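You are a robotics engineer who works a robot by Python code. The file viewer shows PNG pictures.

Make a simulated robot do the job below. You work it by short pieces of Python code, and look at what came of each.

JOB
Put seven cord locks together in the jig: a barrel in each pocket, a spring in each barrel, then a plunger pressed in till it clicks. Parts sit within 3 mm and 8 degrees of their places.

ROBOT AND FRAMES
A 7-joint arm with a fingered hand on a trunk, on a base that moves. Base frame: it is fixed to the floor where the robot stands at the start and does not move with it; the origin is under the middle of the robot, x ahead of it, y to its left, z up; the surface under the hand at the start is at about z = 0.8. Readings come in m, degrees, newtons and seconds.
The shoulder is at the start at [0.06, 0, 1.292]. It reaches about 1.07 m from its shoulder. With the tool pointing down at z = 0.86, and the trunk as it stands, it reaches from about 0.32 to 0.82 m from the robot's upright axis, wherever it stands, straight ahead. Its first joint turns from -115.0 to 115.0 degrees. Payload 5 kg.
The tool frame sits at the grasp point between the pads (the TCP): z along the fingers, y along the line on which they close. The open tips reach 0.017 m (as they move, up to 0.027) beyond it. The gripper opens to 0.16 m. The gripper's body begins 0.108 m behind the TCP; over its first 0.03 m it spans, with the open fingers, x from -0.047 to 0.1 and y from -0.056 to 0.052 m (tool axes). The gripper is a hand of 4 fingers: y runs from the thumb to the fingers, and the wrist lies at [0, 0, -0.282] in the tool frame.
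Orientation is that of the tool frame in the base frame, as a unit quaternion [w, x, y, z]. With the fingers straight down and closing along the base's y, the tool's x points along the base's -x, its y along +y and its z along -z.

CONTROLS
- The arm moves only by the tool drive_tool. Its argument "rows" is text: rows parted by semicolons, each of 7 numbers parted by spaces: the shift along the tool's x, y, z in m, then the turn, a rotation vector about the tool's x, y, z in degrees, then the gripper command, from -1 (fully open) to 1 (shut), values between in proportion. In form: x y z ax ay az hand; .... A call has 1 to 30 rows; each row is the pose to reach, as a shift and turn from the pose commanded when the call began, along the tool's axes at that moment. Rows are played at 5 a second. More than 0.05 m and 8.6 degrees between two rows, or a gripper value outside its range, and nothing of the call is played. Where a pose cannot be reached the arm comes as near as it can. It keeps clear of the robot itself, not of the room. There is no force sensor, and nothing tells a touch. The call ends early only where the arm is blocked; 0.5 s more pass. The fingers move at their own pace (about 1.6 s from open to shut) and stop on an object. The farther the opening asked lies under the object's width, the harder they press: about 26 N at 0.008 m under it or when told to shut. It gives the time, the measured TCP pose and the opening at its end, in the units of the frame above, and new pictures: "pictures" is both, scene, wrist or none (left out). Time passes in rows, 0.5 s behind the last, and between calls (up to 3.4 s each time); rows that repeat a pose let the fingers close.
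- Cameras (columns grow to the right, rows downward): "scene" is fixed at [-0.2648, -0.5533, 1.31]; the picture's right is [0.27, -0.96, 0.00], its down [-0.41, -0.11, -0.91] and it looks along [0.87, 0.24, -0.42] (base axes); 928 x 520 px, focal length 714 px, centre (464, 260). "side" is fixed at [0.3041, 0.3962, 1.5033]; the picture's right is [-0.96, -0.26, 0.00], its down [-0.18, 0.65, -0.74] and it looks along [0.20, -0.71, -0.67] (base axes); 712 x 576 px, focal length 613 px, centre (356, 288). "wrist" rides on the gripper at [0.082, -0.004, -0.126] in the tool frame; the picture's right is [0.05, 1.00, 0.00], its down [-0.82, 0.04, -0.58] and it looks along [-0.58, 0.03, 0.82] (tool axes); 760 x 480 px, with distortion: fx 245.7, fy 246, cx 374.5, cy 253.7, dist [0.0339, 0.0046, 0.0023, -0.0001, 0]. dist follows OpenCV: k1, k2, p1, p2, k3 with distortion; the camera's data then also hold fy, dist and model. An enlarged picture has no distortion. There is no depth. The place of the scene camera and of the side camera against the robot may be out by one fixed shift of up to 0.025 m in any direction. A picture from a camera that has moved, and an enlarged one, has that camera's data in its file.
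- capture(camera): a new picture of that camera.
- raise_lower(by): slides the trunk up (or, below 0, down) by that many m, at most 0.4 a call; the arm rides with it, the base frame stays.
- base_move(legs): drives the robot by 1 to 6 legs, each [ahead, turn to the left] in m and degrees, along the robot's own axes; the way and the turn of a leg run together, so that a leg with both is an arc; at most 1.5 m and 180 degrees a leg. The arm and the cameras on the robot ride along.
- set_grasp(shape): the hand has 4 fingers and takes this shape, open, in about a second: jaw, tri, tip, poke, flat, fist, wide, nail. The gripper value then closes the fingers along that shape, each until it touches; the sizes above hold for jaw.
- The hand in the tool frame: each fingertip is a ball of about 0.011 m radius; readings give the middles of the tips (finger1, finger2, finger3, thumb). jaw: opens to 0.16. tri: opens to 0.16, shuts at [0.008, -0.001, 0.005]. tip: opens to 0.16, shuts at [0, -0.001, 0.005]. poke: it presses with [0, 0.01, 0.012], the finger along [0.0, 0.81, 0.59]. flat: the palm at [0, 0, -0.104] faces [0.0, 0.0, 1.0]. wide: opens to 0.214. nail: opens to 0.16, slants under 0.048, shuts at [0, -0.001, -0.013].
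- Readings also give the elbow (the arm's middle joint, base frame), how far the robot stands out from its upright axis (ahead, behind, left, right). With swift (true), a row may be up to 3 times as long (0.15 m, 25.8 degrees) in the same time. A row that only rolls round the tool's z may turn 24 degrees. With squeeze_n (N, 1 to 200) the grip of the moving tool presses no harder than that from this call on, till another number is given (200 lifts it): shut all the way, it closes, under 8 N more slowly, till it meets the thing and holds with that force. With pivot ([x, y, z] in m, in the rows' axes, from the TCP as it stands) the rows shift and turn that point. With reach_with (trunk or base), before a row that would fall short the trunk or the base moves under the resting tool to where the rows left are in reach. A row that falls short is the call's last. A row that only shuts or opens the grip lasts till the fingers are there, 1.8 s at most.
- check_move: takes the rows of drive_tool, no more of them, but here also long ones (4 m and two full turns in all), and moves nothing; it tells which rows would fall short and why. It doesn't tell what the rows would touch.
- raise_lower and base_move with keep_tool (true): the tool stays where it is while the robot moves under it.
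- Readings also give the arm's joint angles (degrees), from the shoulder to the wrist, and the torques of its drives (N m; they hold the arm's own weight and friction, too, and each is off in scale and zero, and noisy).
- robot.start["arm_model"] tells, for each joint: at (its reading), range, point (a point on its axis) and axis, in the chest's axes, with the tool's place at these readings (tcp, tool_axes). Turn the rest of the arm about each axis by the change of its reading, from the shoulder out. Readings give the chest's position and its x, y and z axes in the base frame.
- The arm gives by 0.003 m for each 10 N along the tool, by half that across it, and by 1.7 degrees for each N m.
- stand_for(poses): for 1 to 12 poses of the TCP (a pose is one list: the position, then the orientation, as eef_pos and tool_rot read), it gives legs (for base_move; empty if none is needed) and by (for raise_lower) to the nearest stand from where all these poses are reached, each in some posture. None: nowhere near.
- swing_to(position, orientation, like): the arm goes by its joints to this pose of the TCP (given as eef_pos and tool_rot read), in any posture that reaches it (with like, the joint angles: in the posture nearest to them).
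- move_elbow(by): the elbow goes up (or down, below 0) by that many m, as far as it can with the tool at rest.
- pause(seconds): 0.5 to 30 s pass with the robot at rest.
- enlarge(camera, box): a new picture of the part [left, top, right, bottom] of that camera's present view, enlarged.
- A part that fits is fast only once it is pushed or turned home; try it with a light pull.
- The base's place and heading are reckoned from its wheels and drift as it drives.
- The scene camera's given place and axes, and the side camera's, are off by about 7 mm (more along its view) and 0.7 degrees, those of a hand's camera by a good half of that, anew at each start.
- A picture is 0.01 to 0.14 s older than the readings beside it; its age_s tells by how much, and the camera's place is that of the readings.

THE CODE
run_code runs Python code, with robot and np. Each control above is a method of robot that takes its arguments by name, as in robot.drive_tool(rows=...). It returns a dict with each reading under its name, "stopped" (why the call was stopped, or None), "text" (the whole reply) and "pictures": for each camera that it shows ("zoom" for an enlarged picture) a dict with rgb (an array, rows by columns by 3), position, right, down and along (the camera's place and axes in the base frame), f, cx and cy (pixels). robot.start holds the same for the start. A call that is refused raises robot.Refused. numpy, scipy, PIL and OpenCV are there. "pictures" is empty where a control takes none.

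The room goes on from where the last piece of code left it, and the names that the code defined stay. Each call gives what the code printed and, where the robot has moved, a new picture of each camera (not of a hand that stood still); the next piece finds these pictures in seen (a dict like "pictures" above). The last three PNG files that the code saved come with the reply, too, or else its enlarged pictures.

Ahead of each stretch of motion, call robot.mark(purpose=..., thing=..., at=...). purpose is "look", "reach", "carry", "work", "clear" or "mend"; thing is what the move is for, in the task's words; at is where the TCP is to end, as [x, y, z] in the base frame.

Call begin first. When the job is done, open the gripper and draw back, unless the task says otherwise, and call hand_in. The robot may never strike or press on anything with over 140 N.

Request:
begin()

```text
The code runs in /workdir/runs/start0.
clock: 0.0
eef_pos: [0.1775, -0.5968, 1.1037]
tool_rot: [0.0, 0.001, 1.0, 0.0]
opening: 0.1599
shape: jaw
fingertips: [[0.0294, 0.0897, 0.0071], [-0.0003, 0.0908, 0.0074], [-0.0304, 0.09, 0.0066], [-0.0009, -0.0912, 0.0038]]
joint angles: [62.0, 38.9, -24.1, 88.2, -0.3, 66.5, 160.6]
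joint torques: [0.27, -24.6, -2.93, -11.51, -0.33, 0.05, -0.01]
elbow: [0.1709, -0.245, 1.5692]
trunk travel left (down, up): [-0.901, 0.089]
robot x, y, heading: [0.0022, 0.0, -0.1]
stands out: [0.302, 0.302, 0.345, 0.705]
chest position: [0.001, -0.0002, 1.2914]
chest axes: [[1.0, 0.0, 0.0], [0.0, 1.0, 0.0001], [0.0, -0.0001, 1.0]]
at 0 s; pictures: scene, wrist, side
```

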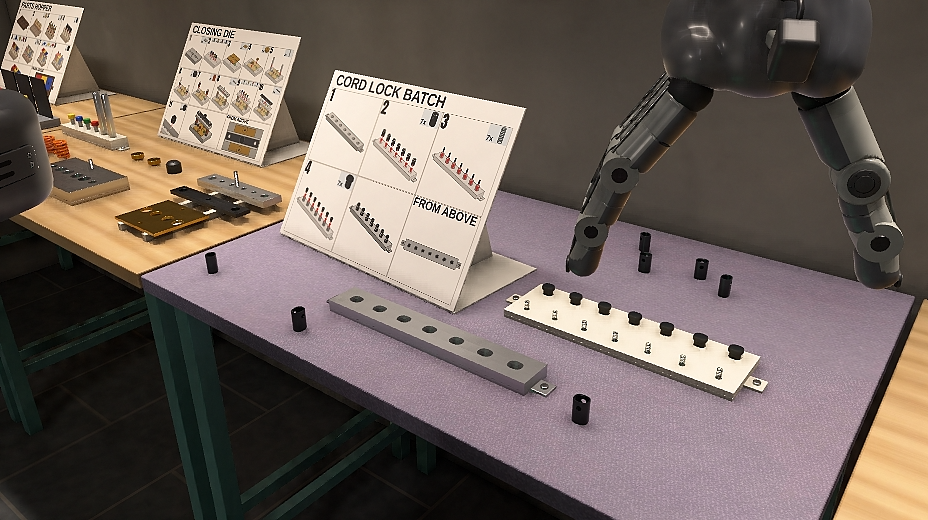

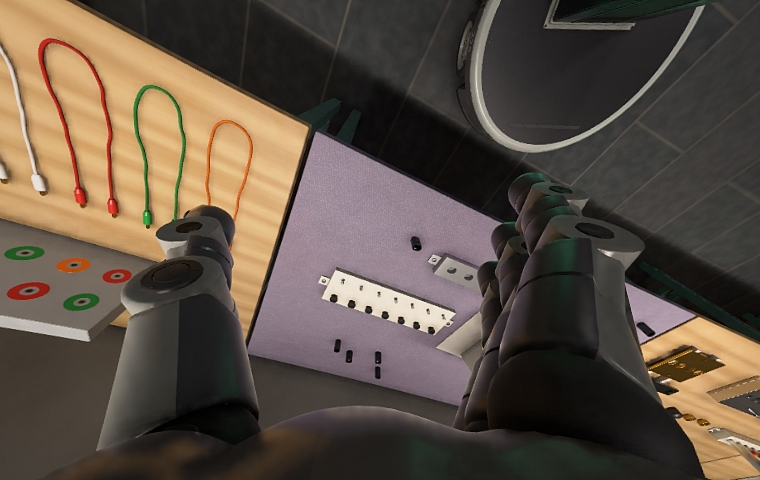

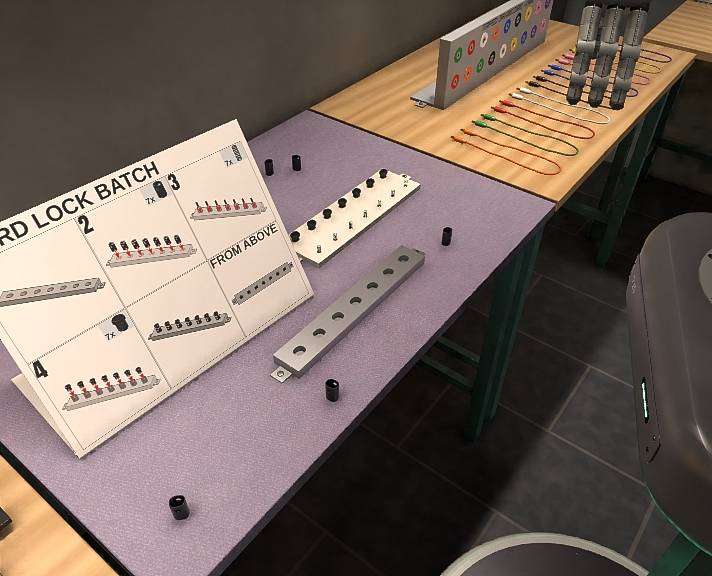

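```python
import numpy as np, json
from PIL import Image
print(robot.start.keys())
for k,v in robot.start.items():
    if k not in('pictures','text'): print(k,v)
for c,p in robot.start['pictures'].items():
    print(c,{k:v for k,v in p.items() if k!='rgb'})
z=robot.enlarge(camera='scene',box=[270,60,540,320])
print(z['text'])
z=robot.enlarge(camera='side',box=[0,110,320,460])
z=robot.enlarge(camera='scene',box=[490,220,790,430])
```

```text
dict_keys(['stopped', 'text', 'clock', 'eef_pos', 'tool_rot', 'opening', 'shape', 'fingertips', 'joint angles', 'joint torques', 'elbow', 'trunk travel left (down, up)', 'robot x, y, heading', 'stands out', 'chest position', 'chest axes', 'pictures', 'arm_model'])
stopped None
clock 0.0
eef_pos [0.1775, -0.5968, 1.1037]
tool_rot [0.0, 0.001, 1.0, 0.0]
opening 0.1599
shape jaw
fingertips [[0.0294, 0.0897, 0.0071], [-0.0003, 0.0908, 0.0074], [-0.0304, 0.09, 0.0066], [-0.0009, -0.0912, 0.0038]]
joint angles [62.0, 38.9, -24.1, 88.2, -0.3, 66.5, 160.6]
joint torques [0.27, -24.6, -2.93, -11.51, -0.33, 0.05, -0.01]
elbow [0.1709, -0.245, 1.5692]
trunk travel left (down, up) [-0.901, 0.089]
robot x, y, heading [0.0022, 0.0, -0.1]
stands out [0.302, 0.302, 0.345, 0.705]
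chest position [0.001, -0.0002, 1.2914]
chest axes [[1.0, 0.0, 0.0], [0.0, 1.0, 0.0001], [0.0, -0.0001, 1.0]]
arm_model {'at': [61.96, 38.9, -24.11, 88.22, -0.29, 66.52, 160.63], 'range': [[-112.0, 112.0], [-18.0, 155.0], [-147.0, 147.0], [2.0, 147.0], [-164.0, 164.0], [-164.0, 164.0], [-172.0, 172.0]], 'point': [[0.06, 0.0002, -0.0999], [0.06, 0.0002, 0.0001], [0.0942, -0.0641, 0.0904], [0.1731, -0.2466, 0.2785], [0.1826, -0.3727, 0.2409], [0.1779, -0.5961, 0.0943], [0.1779, -0.5961, 0.0243]], 'axis': [[0.0, -0.0001, -1.0], [0.8827, 0.47, -0.0001], [0.2952, -0.5542, 0.7783], [0.9551, 0.1483, -0.2566], [-0.0176, -0.8358, -0.5487], [0.8169, -0.2873, -0.5001], [-0.0001, -0.0003, -1.0]], 'slides': [False, False, False, False, False, False, False], 'tcp': [0.1779, -0.5962, -0.1875], 'tool_axes': [[-1.0, 0.0, 0.0001], [0.0, 1.0, -0.0003], [-0.0001, -0.0003, -1.0]]}
scene {'position': array([-0.2648, -0.5533,  1.31  ]), 'right': array([ 0.2699, -0.9629,  0.    ]), 'down': array([-0.4063, -0.1139, -0.9066]), 'along': array([ 0.873 ,  0.2447, -0.422 ]), 'f': 714.3, 'cx': 464.0, 'cy': 260.0, 'age_s': 0.016}
wrist {'position': array([ 0.0977, -0.6024,  1.2296]), 'right': array([-5.160e-02,  9.987e-01,  2.000e-04]), 'down': array([0.8147, 0.042 , 0.5785]), 'along': array([ 0.5777,  0.03  , -0.8157]), 'f': 245.7, 'cx': 374.5, 'cy': 253.7, 'fy': 246.0, 'dist': array([ 0.0339,  0.0046,  0.0023, -0.0001,  0.    ]), 'model': 'radial', 'age_s': 0.031}
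side {'position': array([0.3041, 0.3962, 1.5033]), 'right': array([-0.9646, -0.2638,  0.    ]), 'down': array([-0.1773,  0.6481, -0.7407]), 'along': array([ 0.1954, -0.7144, -0.6719]), 'f': 612.6, 'cx': 356.0, 'cy': 288.0, 'age_s': 0.045}
2.00 times; it has an f, cx and cy of its own
at 0 s; pictures: 002_zoom.png, 003_zoom.png, 004_zoom.png
```

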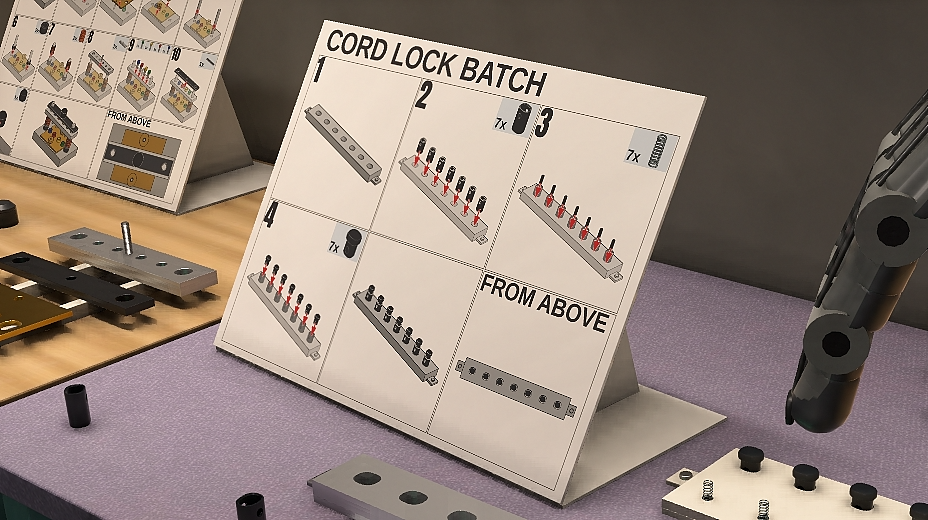

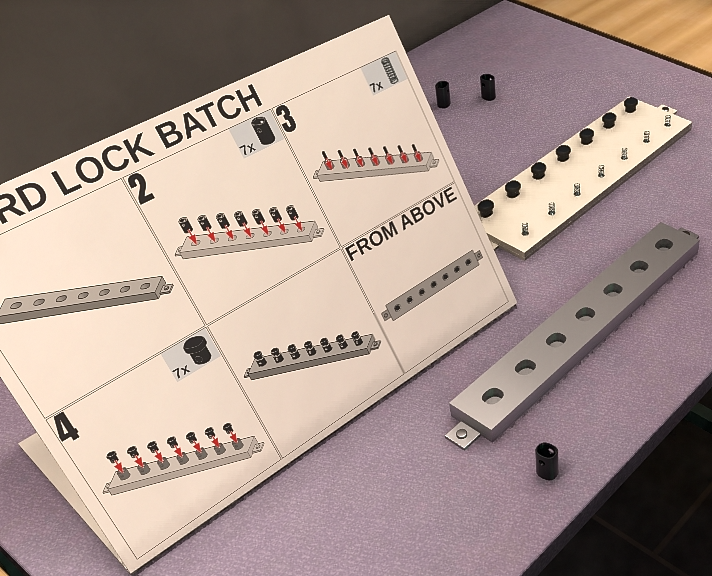

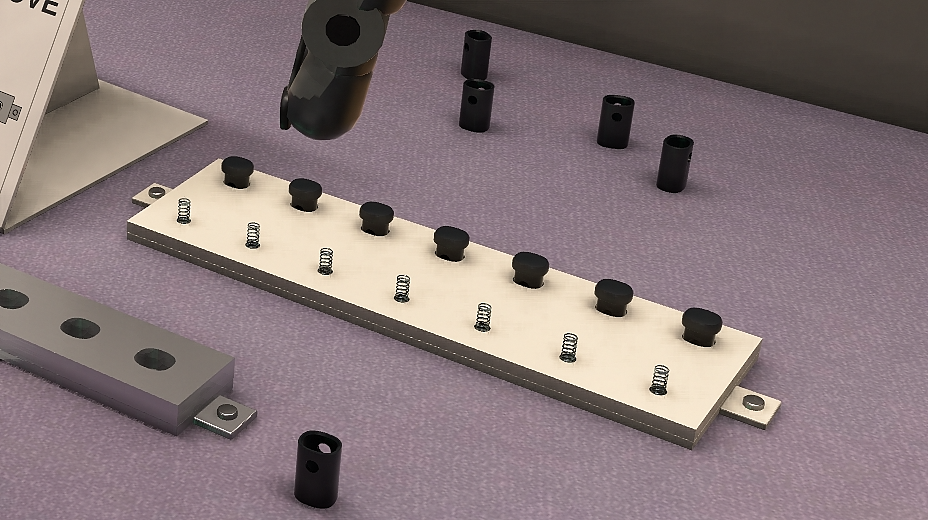

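```python
def zoom(cam,cx,cy,k=6,name=None,up=1):
    W,H={'scene':(928,520),'side':(712,576),'wrist':(760,480)}[cam]
    w,h=W/k,H/k
    l=min(max(cx-w/2,0),W-w); t=min(max(cy-h/2,0),H-h)
    r=robot.enlarge(camera=cam,box=[int(round(l)),int(round(t)),int(round(l+w)),int(round(t+h))])
    p=r['pictures']['zoom']
    if name:
        im=Image.fromarray(p['rgb'])
        if up!=1: im=im.resize((im.width*up,im.height*up),Image.LANCZOS)
        im.save(name)
    return p
a=zoom('scene',430,135,6,'a.png')
b=zoom('scene',350,210,6,'b.png')
c=zoom('scene',430,245,6,'c.png')
print({k:v for k,v in a.items() if k!='rgb'})
```

```text
{'position': array([-0.2648, -0.5533,  1.31  ]), 'right': array([ 0.2699, -0.9629,  0.    ]), 'down': array([-0.4063, -0.1139, -0.9066]), 'along': array([ 0.873 ,  0.2447, -0.422 ]), 'f': 4304.6, 'cx': 668.9, 'cy': 1013.2, 'age_s': 0.016}
at 0 s; pictures: a.png, b.png, c.png
```

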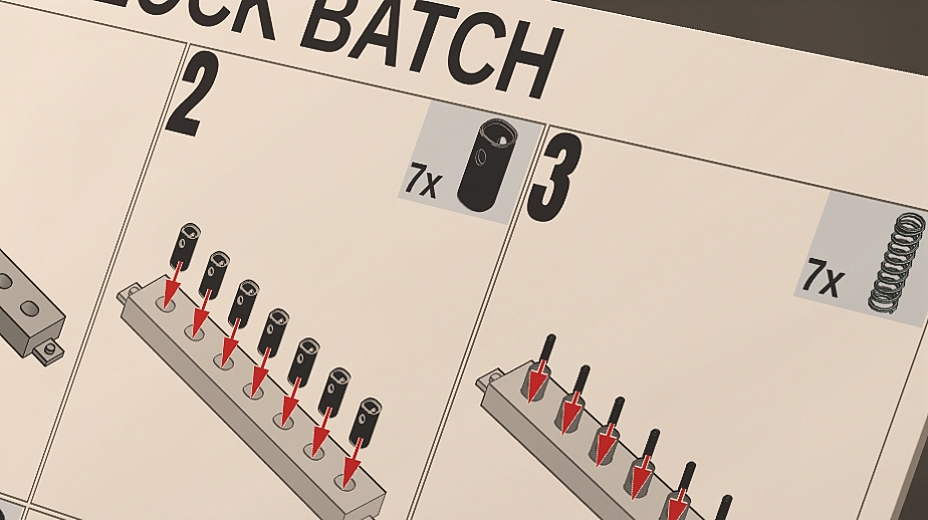

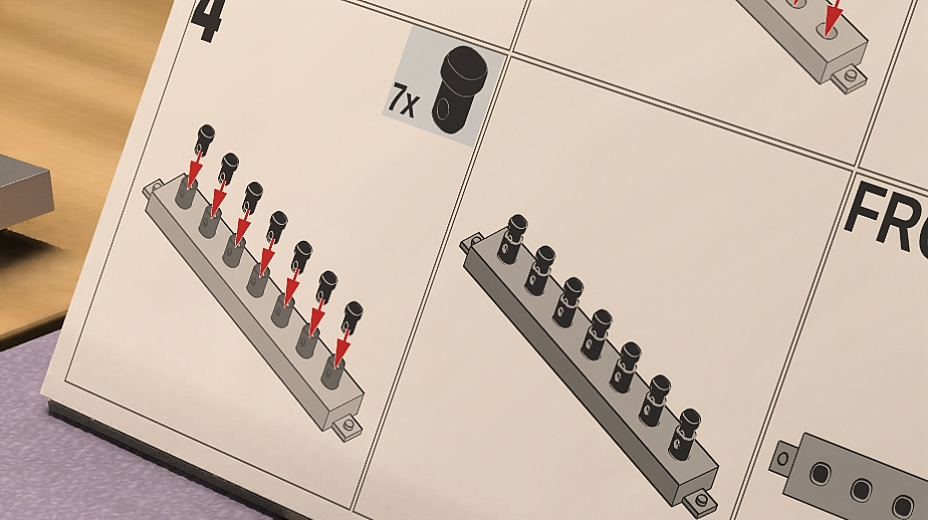

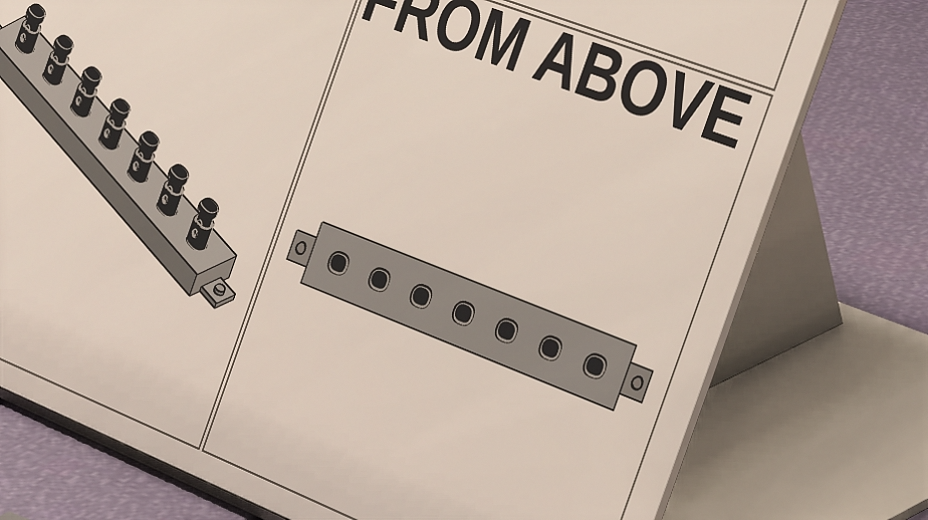

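```python
a=zoom('scene',560,390,6,'a.png')
b=zoom('scene',685,265,6,'b.png')
c=zoom('scene',700,355,6,'c.png')
```

```text
at 0 s; pictures: a.png, b.png, c.png
```

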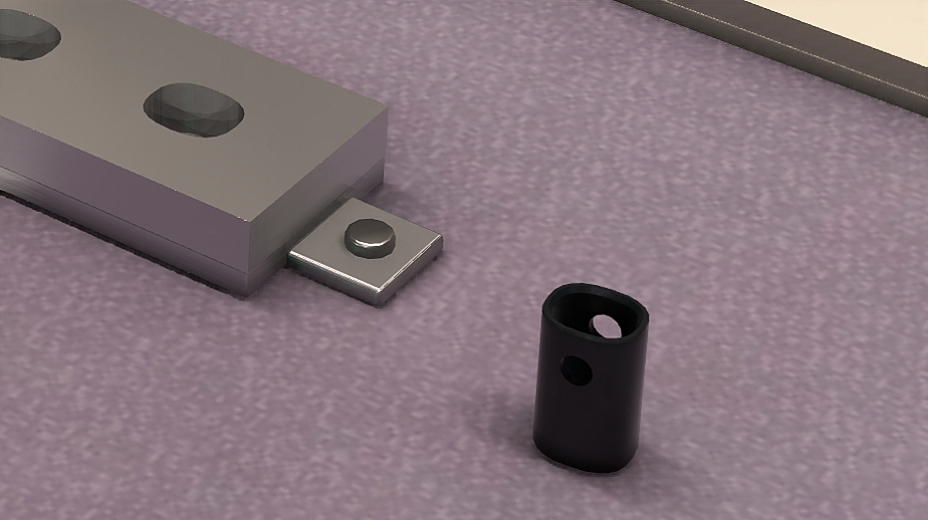

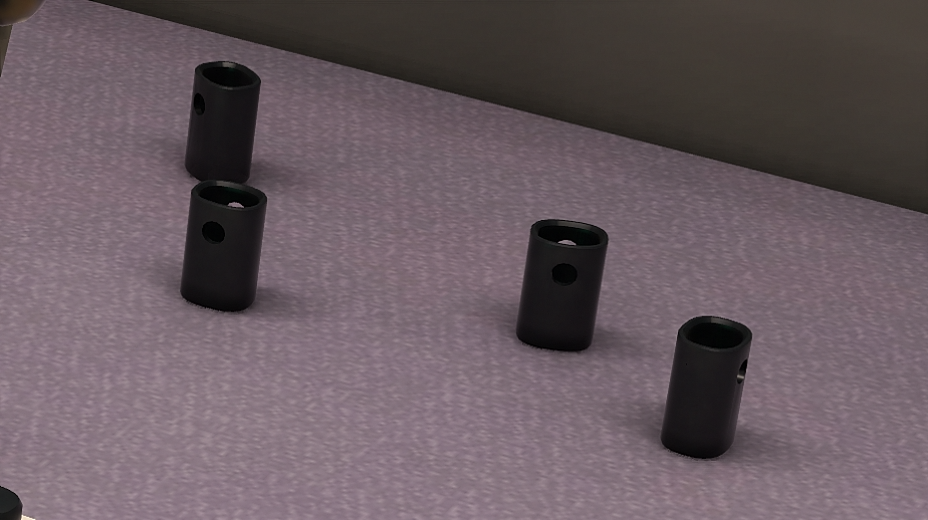

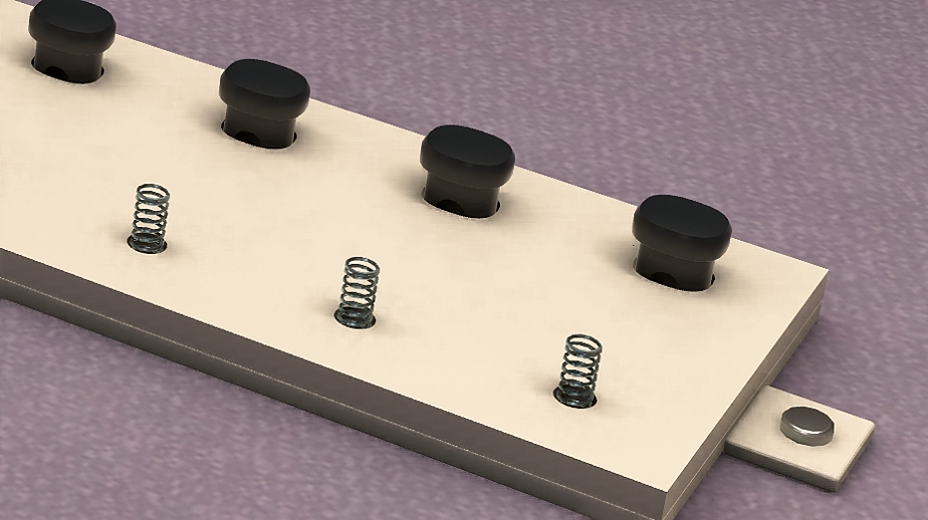

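```python
a=zoom('side',315,360,6,'a.png')
b=zoom('side',410,250,6,'b.png')
c=zoom('side',370,200,6,'c.png')
```

```text
at 0 s; pictures: a.png, b.png, c.png
```

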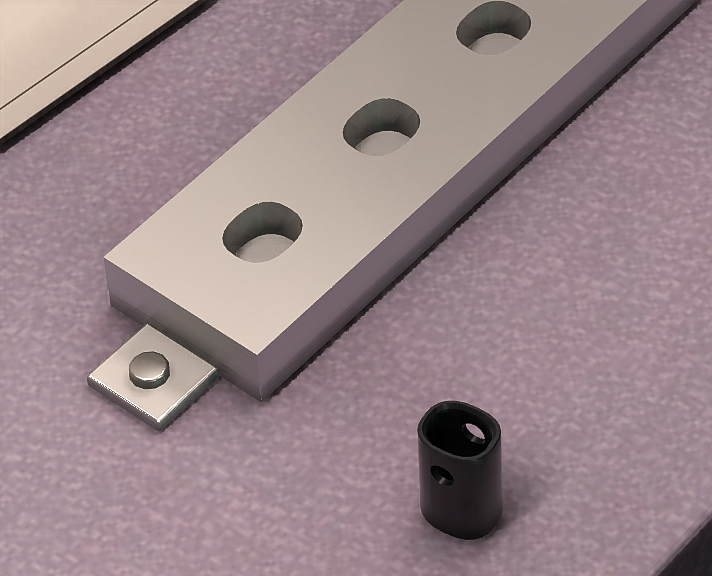

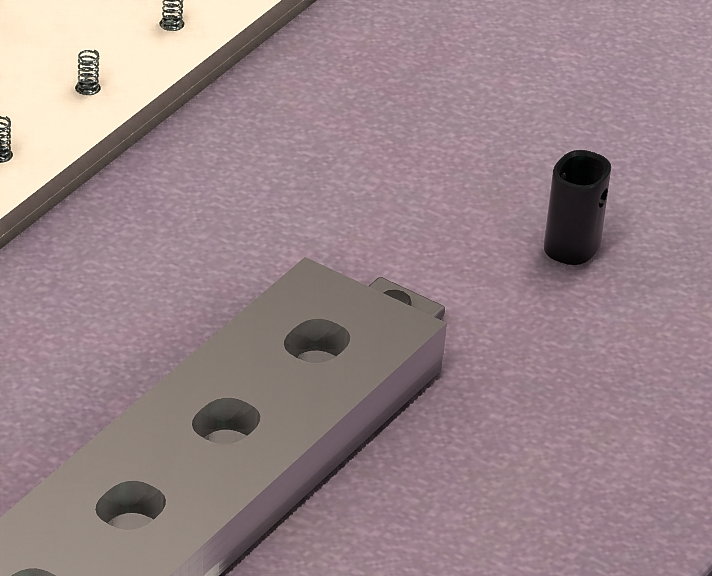

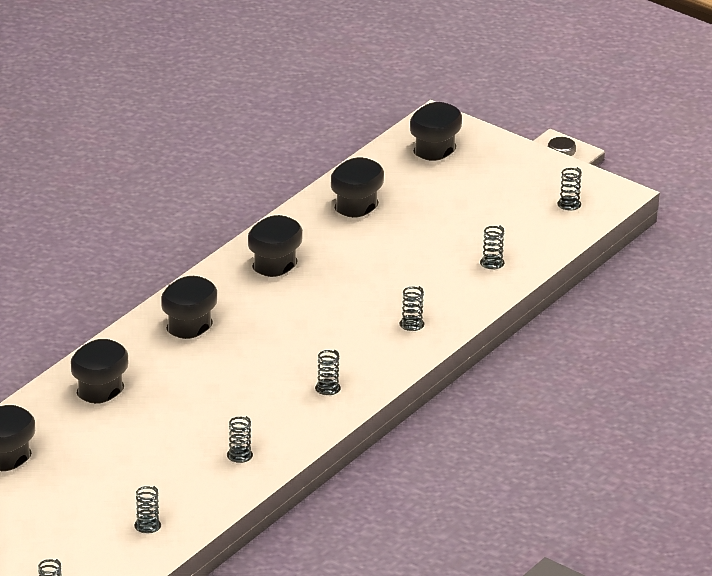

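```python
import cv2, pickle
from scipy.spatial.transform import Rotation as Rot
from scipy.optimize import least_squares
np.set_printoptions(precision=4,suppress=True,linewidth=160)
SZ={'scene':(928,520),'side':(712,576),'wrist':(760,480)}
P0=robot.start['pictures']
def ray(p,u,v):
    if 'dist' in p and p.get('dist') is not None:
        K=np.array([[p['f'],0,p['cx']],[0,p['fy'],p['cy']],[0,0,1]])
        x,y=cv2.undistortPoints(np.array([[[u,v]]],float),K,np.array(p['dist']))[0,0]
    else:
        x,y=(u-p['cx'])/p['f'],(v-p['cy'])/p.get('fy',p['f'])
    d=p['along']+x*p['right']+y*p['down']
    return np.array(p['position']),d/np.linalg.norm(d)
def tri(rs):
    A=np.zeros((3,3));b=np.zeros(3)
    for o,d in rs:
        M=np.eye(3)-np.outer(d,d);A+=M;b+=M@o
    X=np.linalg.solve(A,b)
    return X,[np.linalg.norm(np.cross(X-o,d)) for o,d in rs]
def onz(p,u,v,z):
    o,d=ray(p,u,v);return o+d*(z-o[2])/d[2]
sc,sd,wr=P0['scene'],P0['side'],P0['wrist']
pairs={'p1':((356.5,299),(299.5,351)),'p7':((515,365),(403.5,258.5)),'p4':((429,329.5),(355.5,300)),'B_near':((581.5,399),(447,230)),'B_mid':((298,310),(332,383)),'B_far':((211,255),(178,499)),'pl7':((736.5,348.5),(383,172))}
for k,(a,b) in pairs.items():
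    print(k,*tri([ray(sc,*a),ray(sd,*b)]))
for k,a in {'B4':(645,234),'B5':(645,254),'B6':(703,260),'B7':(725.5,277)}.items(): print(k,onz(sc,*a,0.825))
for k,a in {'card1':(282,235),'card2':(455,311),'card3':(537,268),'tab1':(141,277),'tab2':(913,298)}.items(): print(k,onz(sc,*a,0.80))
for k,(a,b) in {'cardtopR':((527,108),(235,119)),'cardbotR':((455,311),(313,297)),'cardbotL':((281,235),(79,457))}.items():
    print(k,*tri([ray(sc,*a),ray(sd,*b)]))
for box in ([400,200,500,256],[401,200,555,287],[0,0,155,87],[400,200,554,286]):
    r=robot.enlarge(camera='scene',box=box);p=r['pictures']['zoom'];print(box,p['rgb'].shape,p['f'],p['cx'],p['cy'],r['text'])
```

```text
p1 [ 0.5459 -0.1662  0.8339] [np.float64(0.004437606063993623), np.float64(0.00443760606399372)]
p7 [ 0.4429 -0.4155  0.8336] [np.float64(0.00415714409425559), np.float64(0.0041571440942556334)]
p4 [ 0.4944 -0.2912  0.8344] [np.float64(0.0032829099711356134), np.float64(0.003282909971135577)]
B_near [ 0.3819 -0.5018  0.8442] [np.float64(0.0038408099304846318), np.float64(0.0038408099304844054)]
B_mid [ 0.479  -0.1121  0.8449] [np.float64(0.0034288441245190543), np.float64(0.003428844124518954)]
B_far [0.6006 0.1002 0.8464] [np.float64(0.0029368272509941074), np.float64(0.0029368272509939144)]
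pl7 [ 0.54   -0.6705  0.8404] [np.float64(0.004848670138200756), np.float64(0.004848670138200664)]
B4 [ 0.9274 -0.5473  0.825 ]
B5 [ 0.841  -0.5514  0.825 ]
B6 [ 0.8423 -0.6423  0.825 ]
B7 [ 0.7872 -0.6741  0.825 ]
card1 [0.8047 0.0923 0.8   ]
card2 [ 0.616  -0.2927  0.8   ]
card3 [ 0.7926 -0.3822  0.8   ]
tab1 [0.5875 0.2255 0.8   ]
tab2 [ 0.8426 -0.9509  0.8   ]
cardtopR [ 0.7011 -0.3709  1.0812] [np.float64(0.003965232249132413), np.float64(0.0039652322491322825)]
cardbotR [ 0.5714 -0.3011  0.8183] [np.float64(0.007447847484227152), np.float64(0.007447847484227291)]
cardbotL [0.7611 0.0695 0.8189] [np.float64(0.00186672457342514), np.float64(0.0018667245734251489)]
[400, 200, 500, 256] (520, 928, 3) 6629.1 593.9 557.0 9.28 times; it has an f, cx and cy of its own
[401, 200, 555, 287] (520, 928, 3) 4269.6 380.3 358.6 5.98 times; it has an f, cx and cy of its own
[0, 0, 155, 87] (520, 928, 3) 4269.6 2773.3 1554.0 5.98 times; it has an f, cx and cy of its own
[400, 200, 554, 286] (520, 928, 3) 4304.6 385.7 362.4 6.03 times; it has an f, cx and cy of its own
at 0 s; pictures: 015_zoom.png, 016_zoom.png, 017_zoom.png
```

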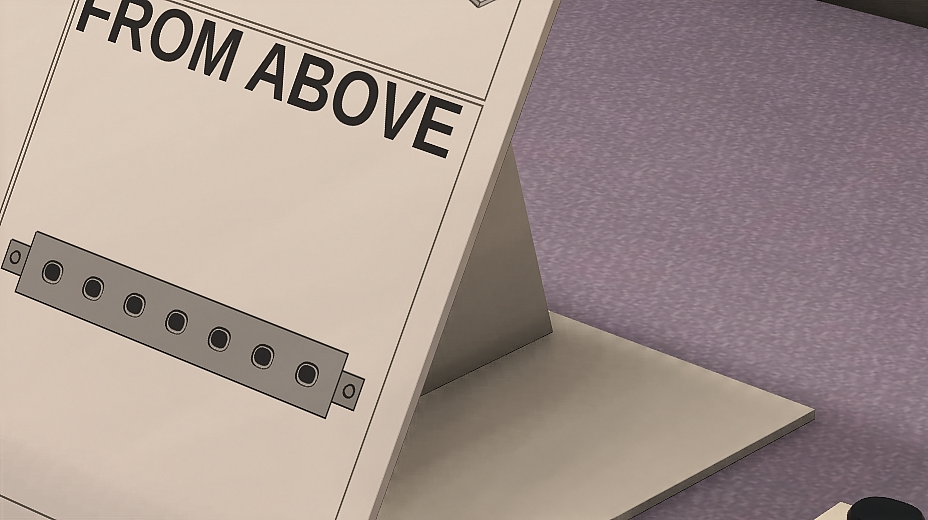

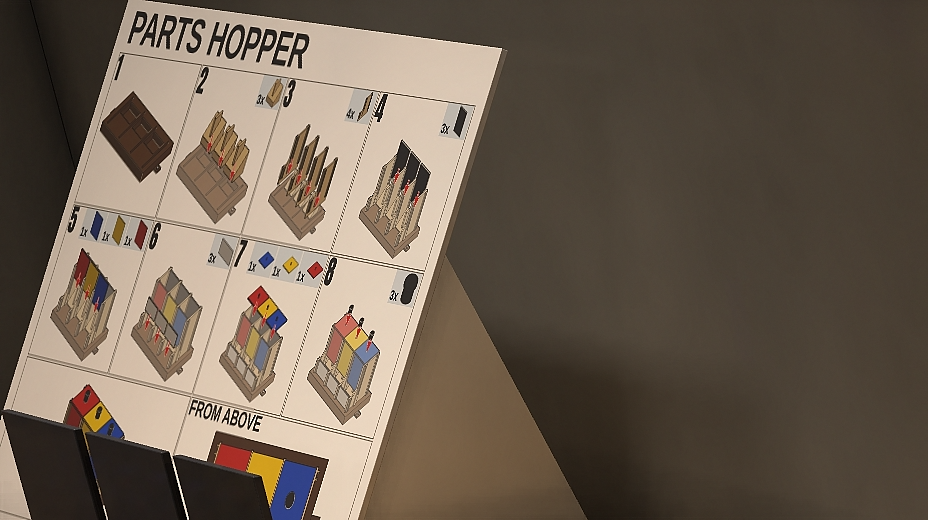

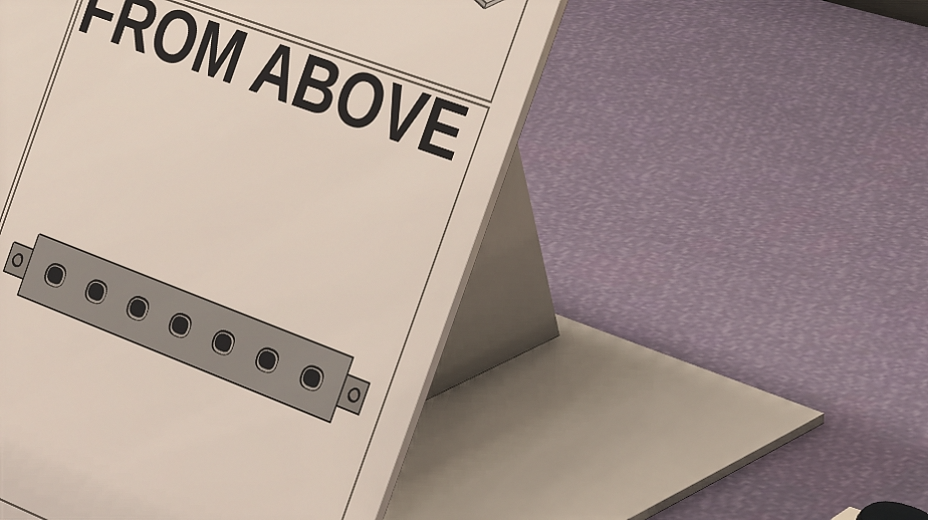

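```python
def bright(p,g=0.5):
    return (255*(p['rgb']/255.)**g).astype(np.uint8)
p=robot.enlarge(camera='wrist',box=[380,0,760,240])['pictures']['zoom']; Image.fromarray(bright(p)).save('a.png'); print({k:v for k,v in p.items() if k!='rgb'})
p=robot.capture(camera='side')['pictures']['side']; Image.fromarray(bright(p)).resize((1068,864)).save('b.png')
p=robot.enlarge(camera='scene',box=[540,100,928,320])['pictures']['zoom']; Image.fromarray(bright(p)).save('c.png')
```

```text
{'position': array([ 0.0977, -0.6024,  1.2296]), 'right': array([-0.0516,  0.9987,  0.0002]), 'down': array([0.8147, 0.042 , 0.5785]), 'along': array([ 0.5777,  0.03  , -0.8157]), 'f': 507.4, 'cx': 9.0, 'cy': 507.2, 'age_s': 0.031}
at 0 s; pictures: a.png, b.png, c.png
```

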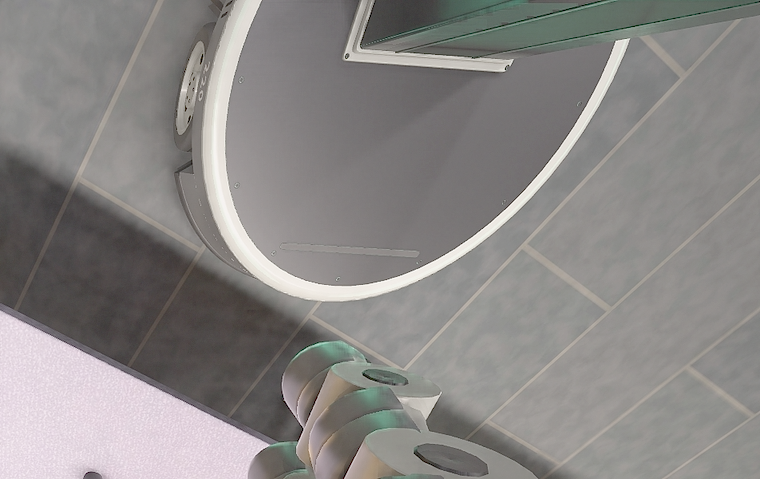

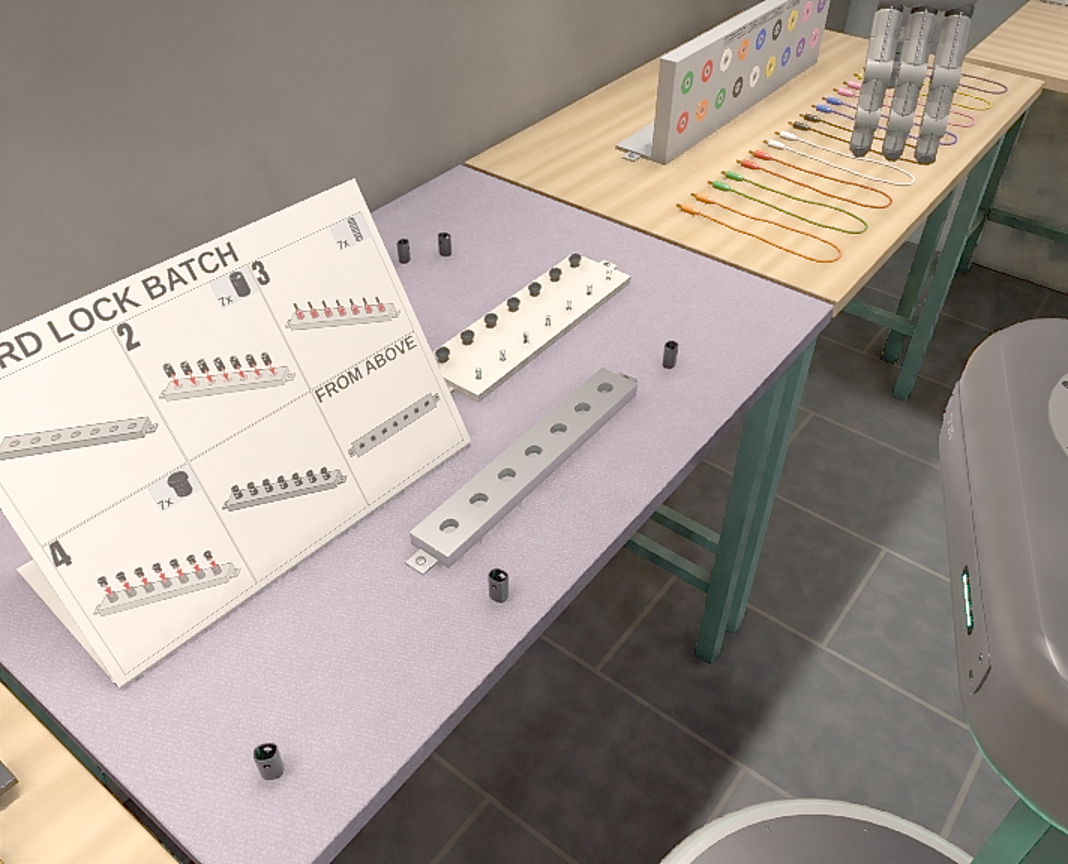

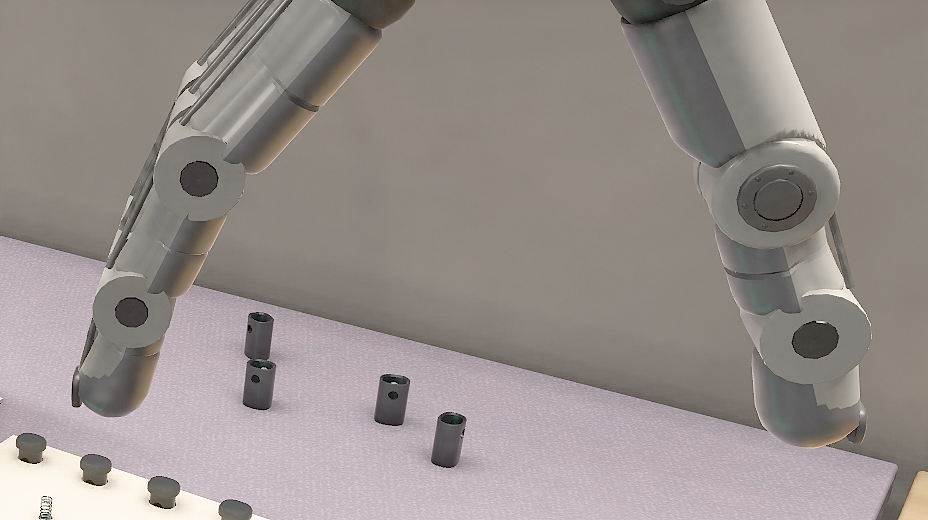

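```python
import os,time
os.makedirs('dat',exist_ok=True)
def getz(cam,box):
    return robot.enlarge(camera=cam,box=[int(b) for b in box])['pictures']['zoom']
F0={'scene':714.3,'side':612.6}; C0={'scene':(464,260),'side':(356,288)}
def mosaic(cam,region,K=6):
    # returns dict with rgb,f,cx,cy (continuous pixel coords, edge convention)
    W,H=SZ[cam]; w,h=(154,86) if cam=='scene' else (118,96)
    l,t,r,b=region
    out=np.zeros(((b-t)*K,(r-l)*K,3),np.uint8)
    f=F0[cam]*K; cx=(C0[cam][0]-l)*K; cy=(C0[cam][1]-t)*K
    nx=max(1,int(np.ceil((r-l-4)/(w-4)))); ny=max(1,int(np.ceil((b-t-4)/(h-4))))
    for y in np.linspace(t,max(t,b-h),ny):
        for x in np.linspace(l,max(l,r-w),nx):
            x0=int(min(round(x),W-w)); y0=int(min(round(y),H-h))
            p=getz(cam,[x0,y0,x0+w,y0+h]); s=f/p['f']
            M=np.array([[s,0,cx-s*p['cx']+0.5*s-0.5],[0,s,cy-s*p['cy']+0.5*s-0.5]])
            im=cv2.warpAffine(p['rgb'],M,(out.shape[1],out.shape[0]),flags=cv2.INTER_CUBIC,borderMode=cv2.BORDER_REPLICATE)
            m0=np.zeros(p['rgb'].shape[:2],np.uint8); m0[2:-2,2:-2]=1
            m=cv2.warpAffine(m0,M,(out.shape[1],out.shape[0]),flags=cv2.INTER_NEAREST)>0
            out[m]=im[m]
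    return dict(rgb=out,f=f,cx=cx,cy=cy,cam=cam)
t0=time.time()
MS=mosaic('scene',(130,190,928,440)); MD=mosaic('side',(150,100,570,530))
print(time.time()-t0, MS['rgb'].shape, MD['rgb'].shape)
pickle.dump((MS,MD),open('dat/mos0.pkl','wb'))
def crop(m,box,name,scale=1,g=0.7,pts=None):
    l,t,r,b=[int(x) for x in box]
    im=(255*(m['rgb'][t:b,l:r]/255.)**g).astype(np.uint8)
    if scale!=1: im=cv2.resize(im,None,fx=scale,fy=scale,interpolation=cv2.INTER_CUBIC if scale>1 else cv2.INTER_AREA)
    if pts is not None:
        for q in pts:
            cv2.circle(im,(int(round(((q[0]-l)*scale-0.5)*16)),int(round(((q[1]-t)*scale-0.5)*16))),12,(255,0,0),-1,cv2.LINE_AA,4)
    if name: Image.fromarray(im).save(name)
    return im
crop(MS,(900,500,2700,1300),'a.png',0.8)
crop(MS,(2200,450,3900,1300),'b.png',0.8)
crop(MD,(650,300,1900,1850),'c.png',0.8);
```

```text
36.124403953552246 (1500, 4788, 3) (2580, 2520, 3)
at 0 s; pictures: a.png, b.png, c.png
```

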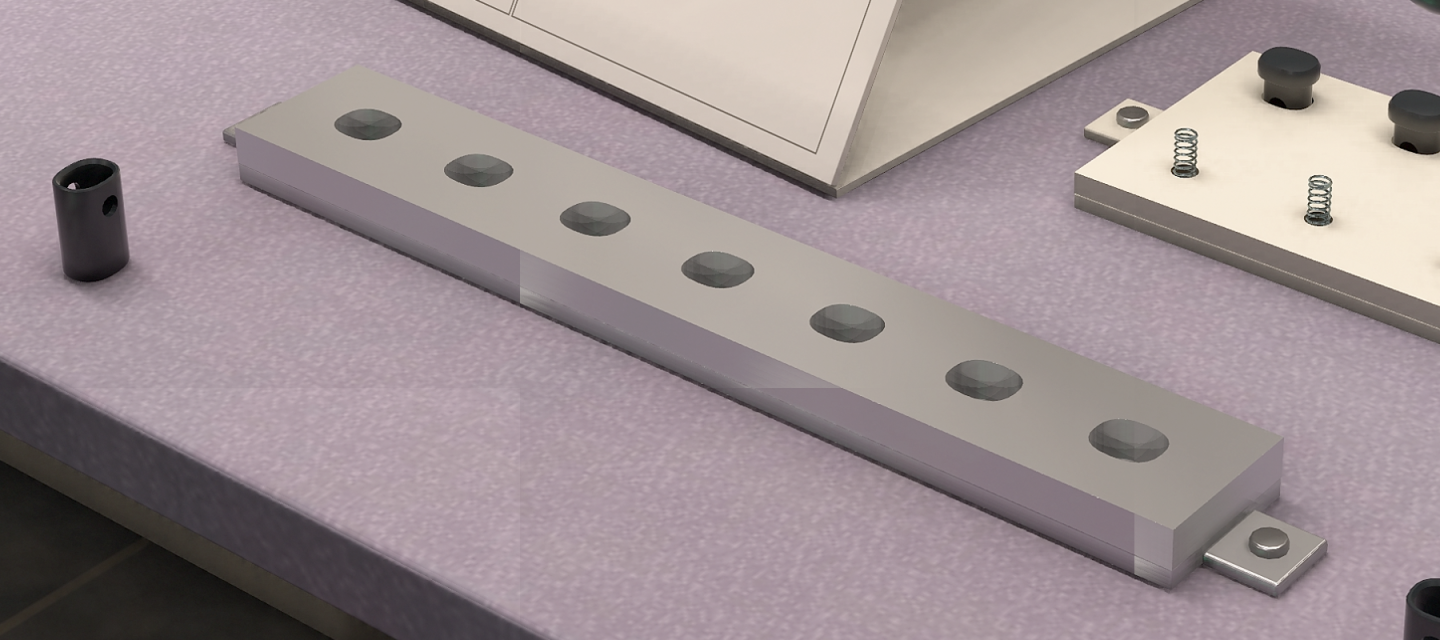

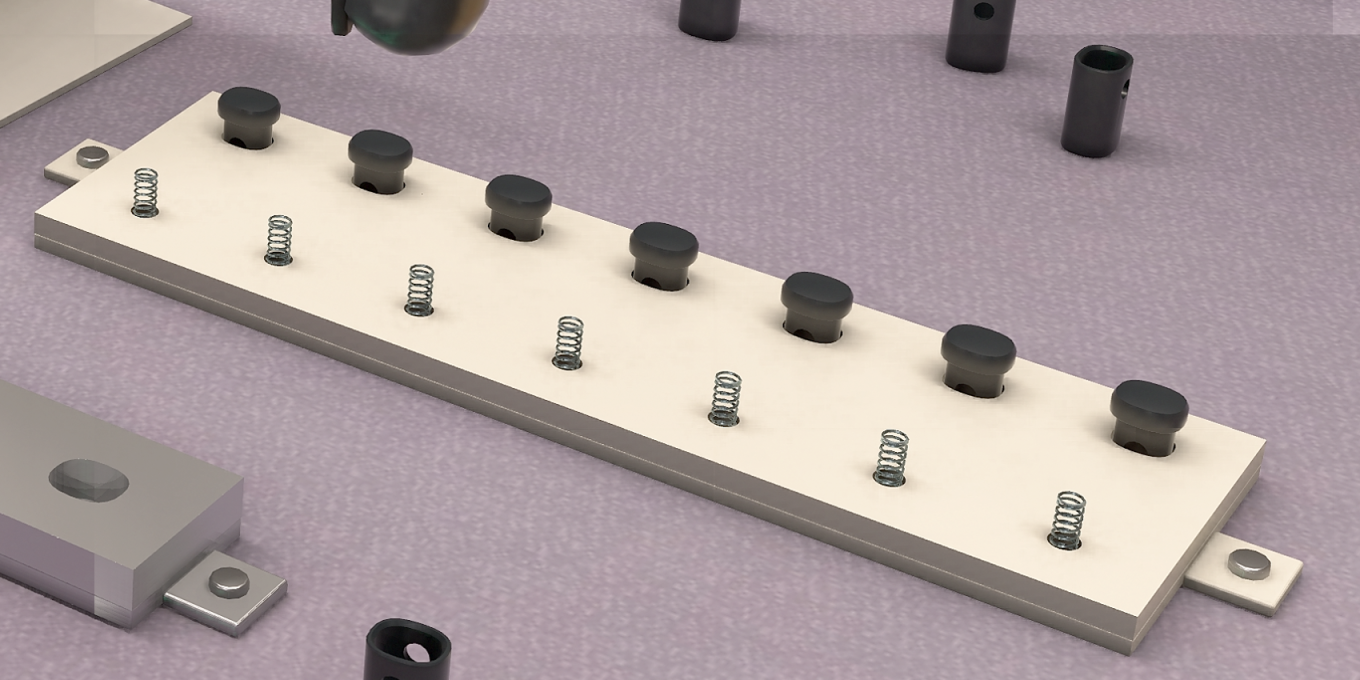

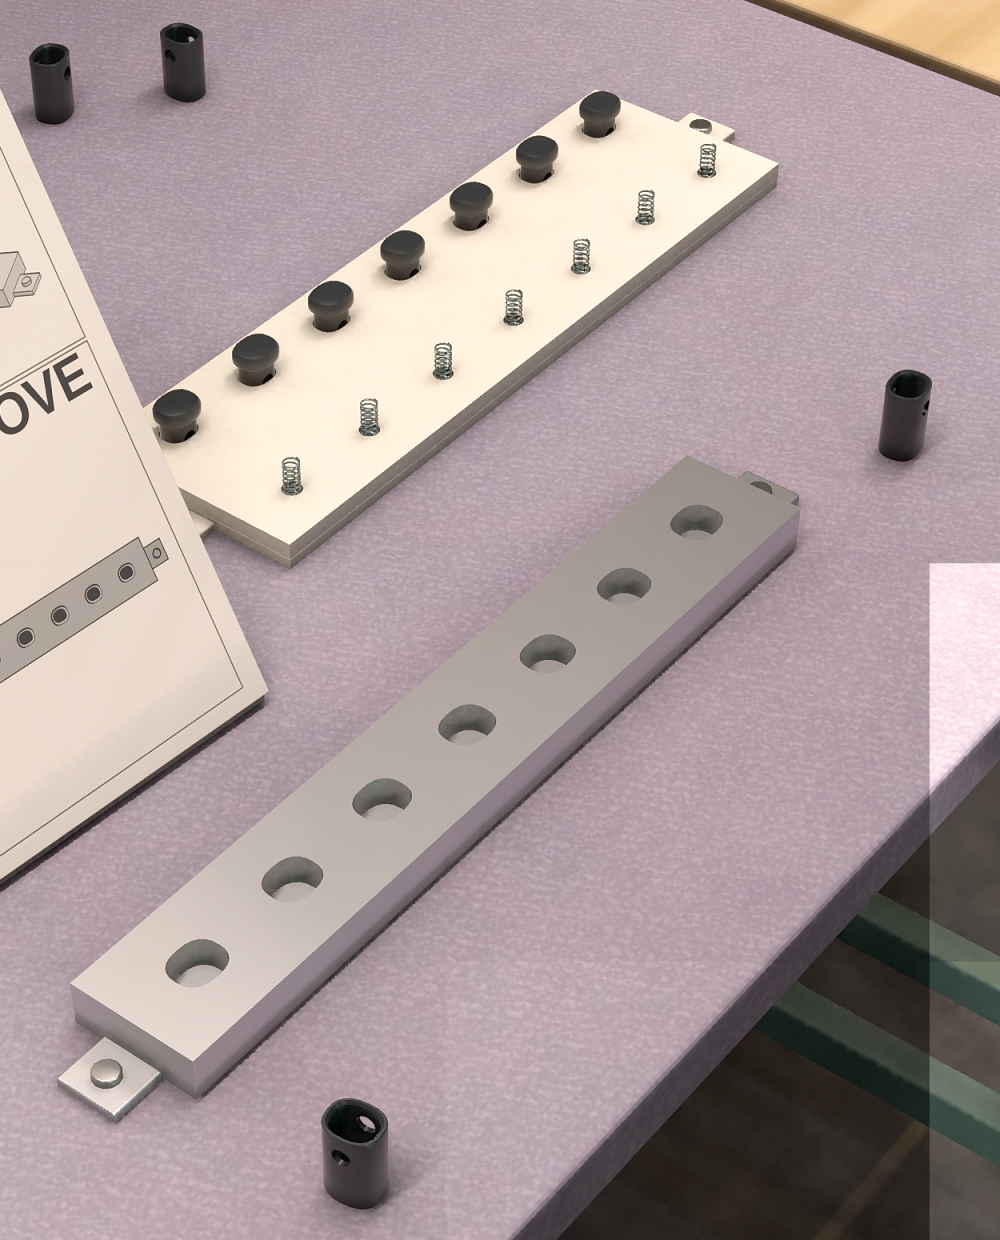

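```python
from scipy.ndimage import map_coordinates, gaussian_filter
def T(R=np.eye(3),t=(0,0,0)):
    M=np.eye(4);M[:3,:3]=R;M[:3,3]=t;return M
def Rz(d): return Rot.from_euler('z',d,degrees=True).as_matrix()
def Rx(d): return Rot.from_euler('x',d,degrees=True).as_matrix()
def Ry(d): return Rot.from_euler('y',d,degrees=True).as_matrix()
def v2T(v): return T(Rot.from_rotvec(v[3:6]).as_matrix(),v[:3])
def T2v(M): return np.r_[M[:3,3],Rot.from_matrix(M[:3,:3]).as_rotvec()]
inv=np.linalg.inv
def ap(M,X): return np.asarray(X)@M[:3,:3].T+M[:3,3]
def camT(p):
    R=np.c_[p['right'],p['down'],p['along']];U,_,V=np.linalg.svd(R);return T(U@V,p['position'])
def proj(Tc,m,X):
    Y=(np.asarray(X)-Tc[:3,3])@Tc[:3,:3]
    return np.stack([m['cx']+m['f']*Y[...,0]/Y[...,2],m['cy']+m['f']*Y[...,1]/Y[...,2]],-1)
def rayT(Tc,m,uv):
    d=Tc[:3,:3]@np.array([(uv[0]-m['cx'])/m['f'],(uv[1]-m['cy'])/m['f'],1]);return Tc[:3,3],d/np.linalg.norm(d)
def onplane(Tc,m,uv,z):
    o,d=rayT(Tc,m,uv);return o+d*(z-o[2])/d[2]
BJ0=T(Rz(-22.45),(0.4944,-0.2912,0.834))
Sc0=inv(BJ0)@camT(sc); Sd0=inv(BJ0)@camT(sd)
A=lambda p:np.array(p)/0.8+(900,500); B=lambda p:np.array(p)/0.8+(2200,450); C=lambda p:np.array(p)/0.8+(650,300)
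def geo(g):
    pitch,jl,jw,jh,tx,ty,tyaw,tl,tw,th=g
    d={}
    for i in range(7): d['p%d'%(i+1)]=np.array([0,(3-i)*pitch,0])
    for nm,sx,sy in (('FL',-1,1),('BL',1,1),('BR',1,-1),('FR',-1,-1)):
        d['j'+nm]=np.array([sx*jw/2,sy*jl/2,0]); d['jb'+nm]=np.array([sx*jw/2,sy*jl/2,-jh])
        q=Rz(tyaw)@np.array([sx*tw/2,sy*tl/2,0])+(tx,ty,0)
        d['t'+nm]=q+(0,0,th-jh); d['tb'+nm]=q+(0,0,-jh)
    return d
os_={'p%d'%(i+1):A(p) for i,p in enumerate([(367.5,124.5),(478.5,170.5),(595,218.5),(718,269.5),(847.5,323.5),(984,380),(1128.5,440.5)])}
os_.update(jFL=A((237,131)),jBR=A((1283,439)),jFR=A((1173,529)),jbFR=A((1170,589)),jbFL=A((240,182)),tFL=B((35,213)),tBL=B((214,91)),tBR=B((1266,440)),tFR=B((1135,617)),tbFR=B((1131,655)),tbFL=B((35,246)))
od_={'p%d'%(i+1):C(p) for i,p in enumerate([(197,963),(292,878.5),(382,799),(467,724),(547.5,653.5),(624,586),(696.5,522.5)])}
od_.update(jBL=C((71,985)),jFL=C((194,1061)),jBR=C((688,455)),jFR=C((800,506)),tFL=C((290,544)),tFR=C((779,164)),tBR=C((596,89)),tbFL=C((290,568)))
def res(x):
    Sc=Sc0@v2T(x[:6]);Sd=Sd0@v2T(x[6:12]);G=geo(x[12:22]);D=v2T(x[22:28])
    r=[proj(Sc,MS,G[k])-v for k,v in os_.items()]+[proj(Sd,MD,G[k])-v for k,v in od_.items()]
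    pr=[]
    for S,S0 in((Sc,Sc0),(Sd,Sd0)):
        e=T2v(inv(S0)@D@S); pr+=[e[:3]/0.005,e[3:]/np.radians(0.45)]
    return np.concatenate(r+pr)
x0=np.r_[np.zeros(12),0.045,0.32,0.05,0.016,0.16,-0.2,0,0.32,0.09,0.012,np.zeros(6)]
s=least_squares(res,x0,x_scale='jac');print(s.x[12:22],s.x[22:]);print(s.fun.round(1))
Sc=Sc0@v2T(s.x[:6]);Sd=Sd0@v2T(s.x[6:12]);g1=s.x[12:22].copy();BJ=BJ0@v2T(s.x[22:28]);print(BJ)
```

```text
[ 0.0449  0.3291  0.0494  0.0176  0.1593 -0.1999 -0.1166  0.3191  0.0955  0.011 ] [ 0.0021  0.0019 -0.0009  0.0029 -0.011   0.0033]
[ 0.5  1.4  0.   1.1 -0.1  1.4 -0.5  1.1 -0.6  0.5 -0.3  0.7  0.  -0.  -1.5 -3.2 -0.5 -2.8  0.   0.3  1.2  0.5  1.5 -1.5  0.6  0.3 -0.2  0.3  0.5 -0.6  1.8
  0.1 -2.2  0.  -0.2  0.4  0.4  0.5  0.6  0.9  0.4  0.8  0.4  0.5  0.4 -0.4  0.3 -0.5  0.4 -1.5  0.1 -1.8 -1.2  0.2 -1.1 -0.4 -0.4  1.4 -0.9  0.6 -0.  -0.4
  0.2  0.4  0.4 -0.1 -0.2  0.  -0.2 -0.3 -0.2  0.3 -0.2 -0.1  0.1  0.4 -0.5  0.1]
[[ 0.9254  0.3788 -0.0113  0.4971]
 [-0.3788  0.9255  0.0015 -0.2902]
 [ 0.011   0.0028  0.9999  0.8331]
 [ 0.      0.      0.      1.    ]]
at 0 s; pictures: none, as the robot has not moved
```

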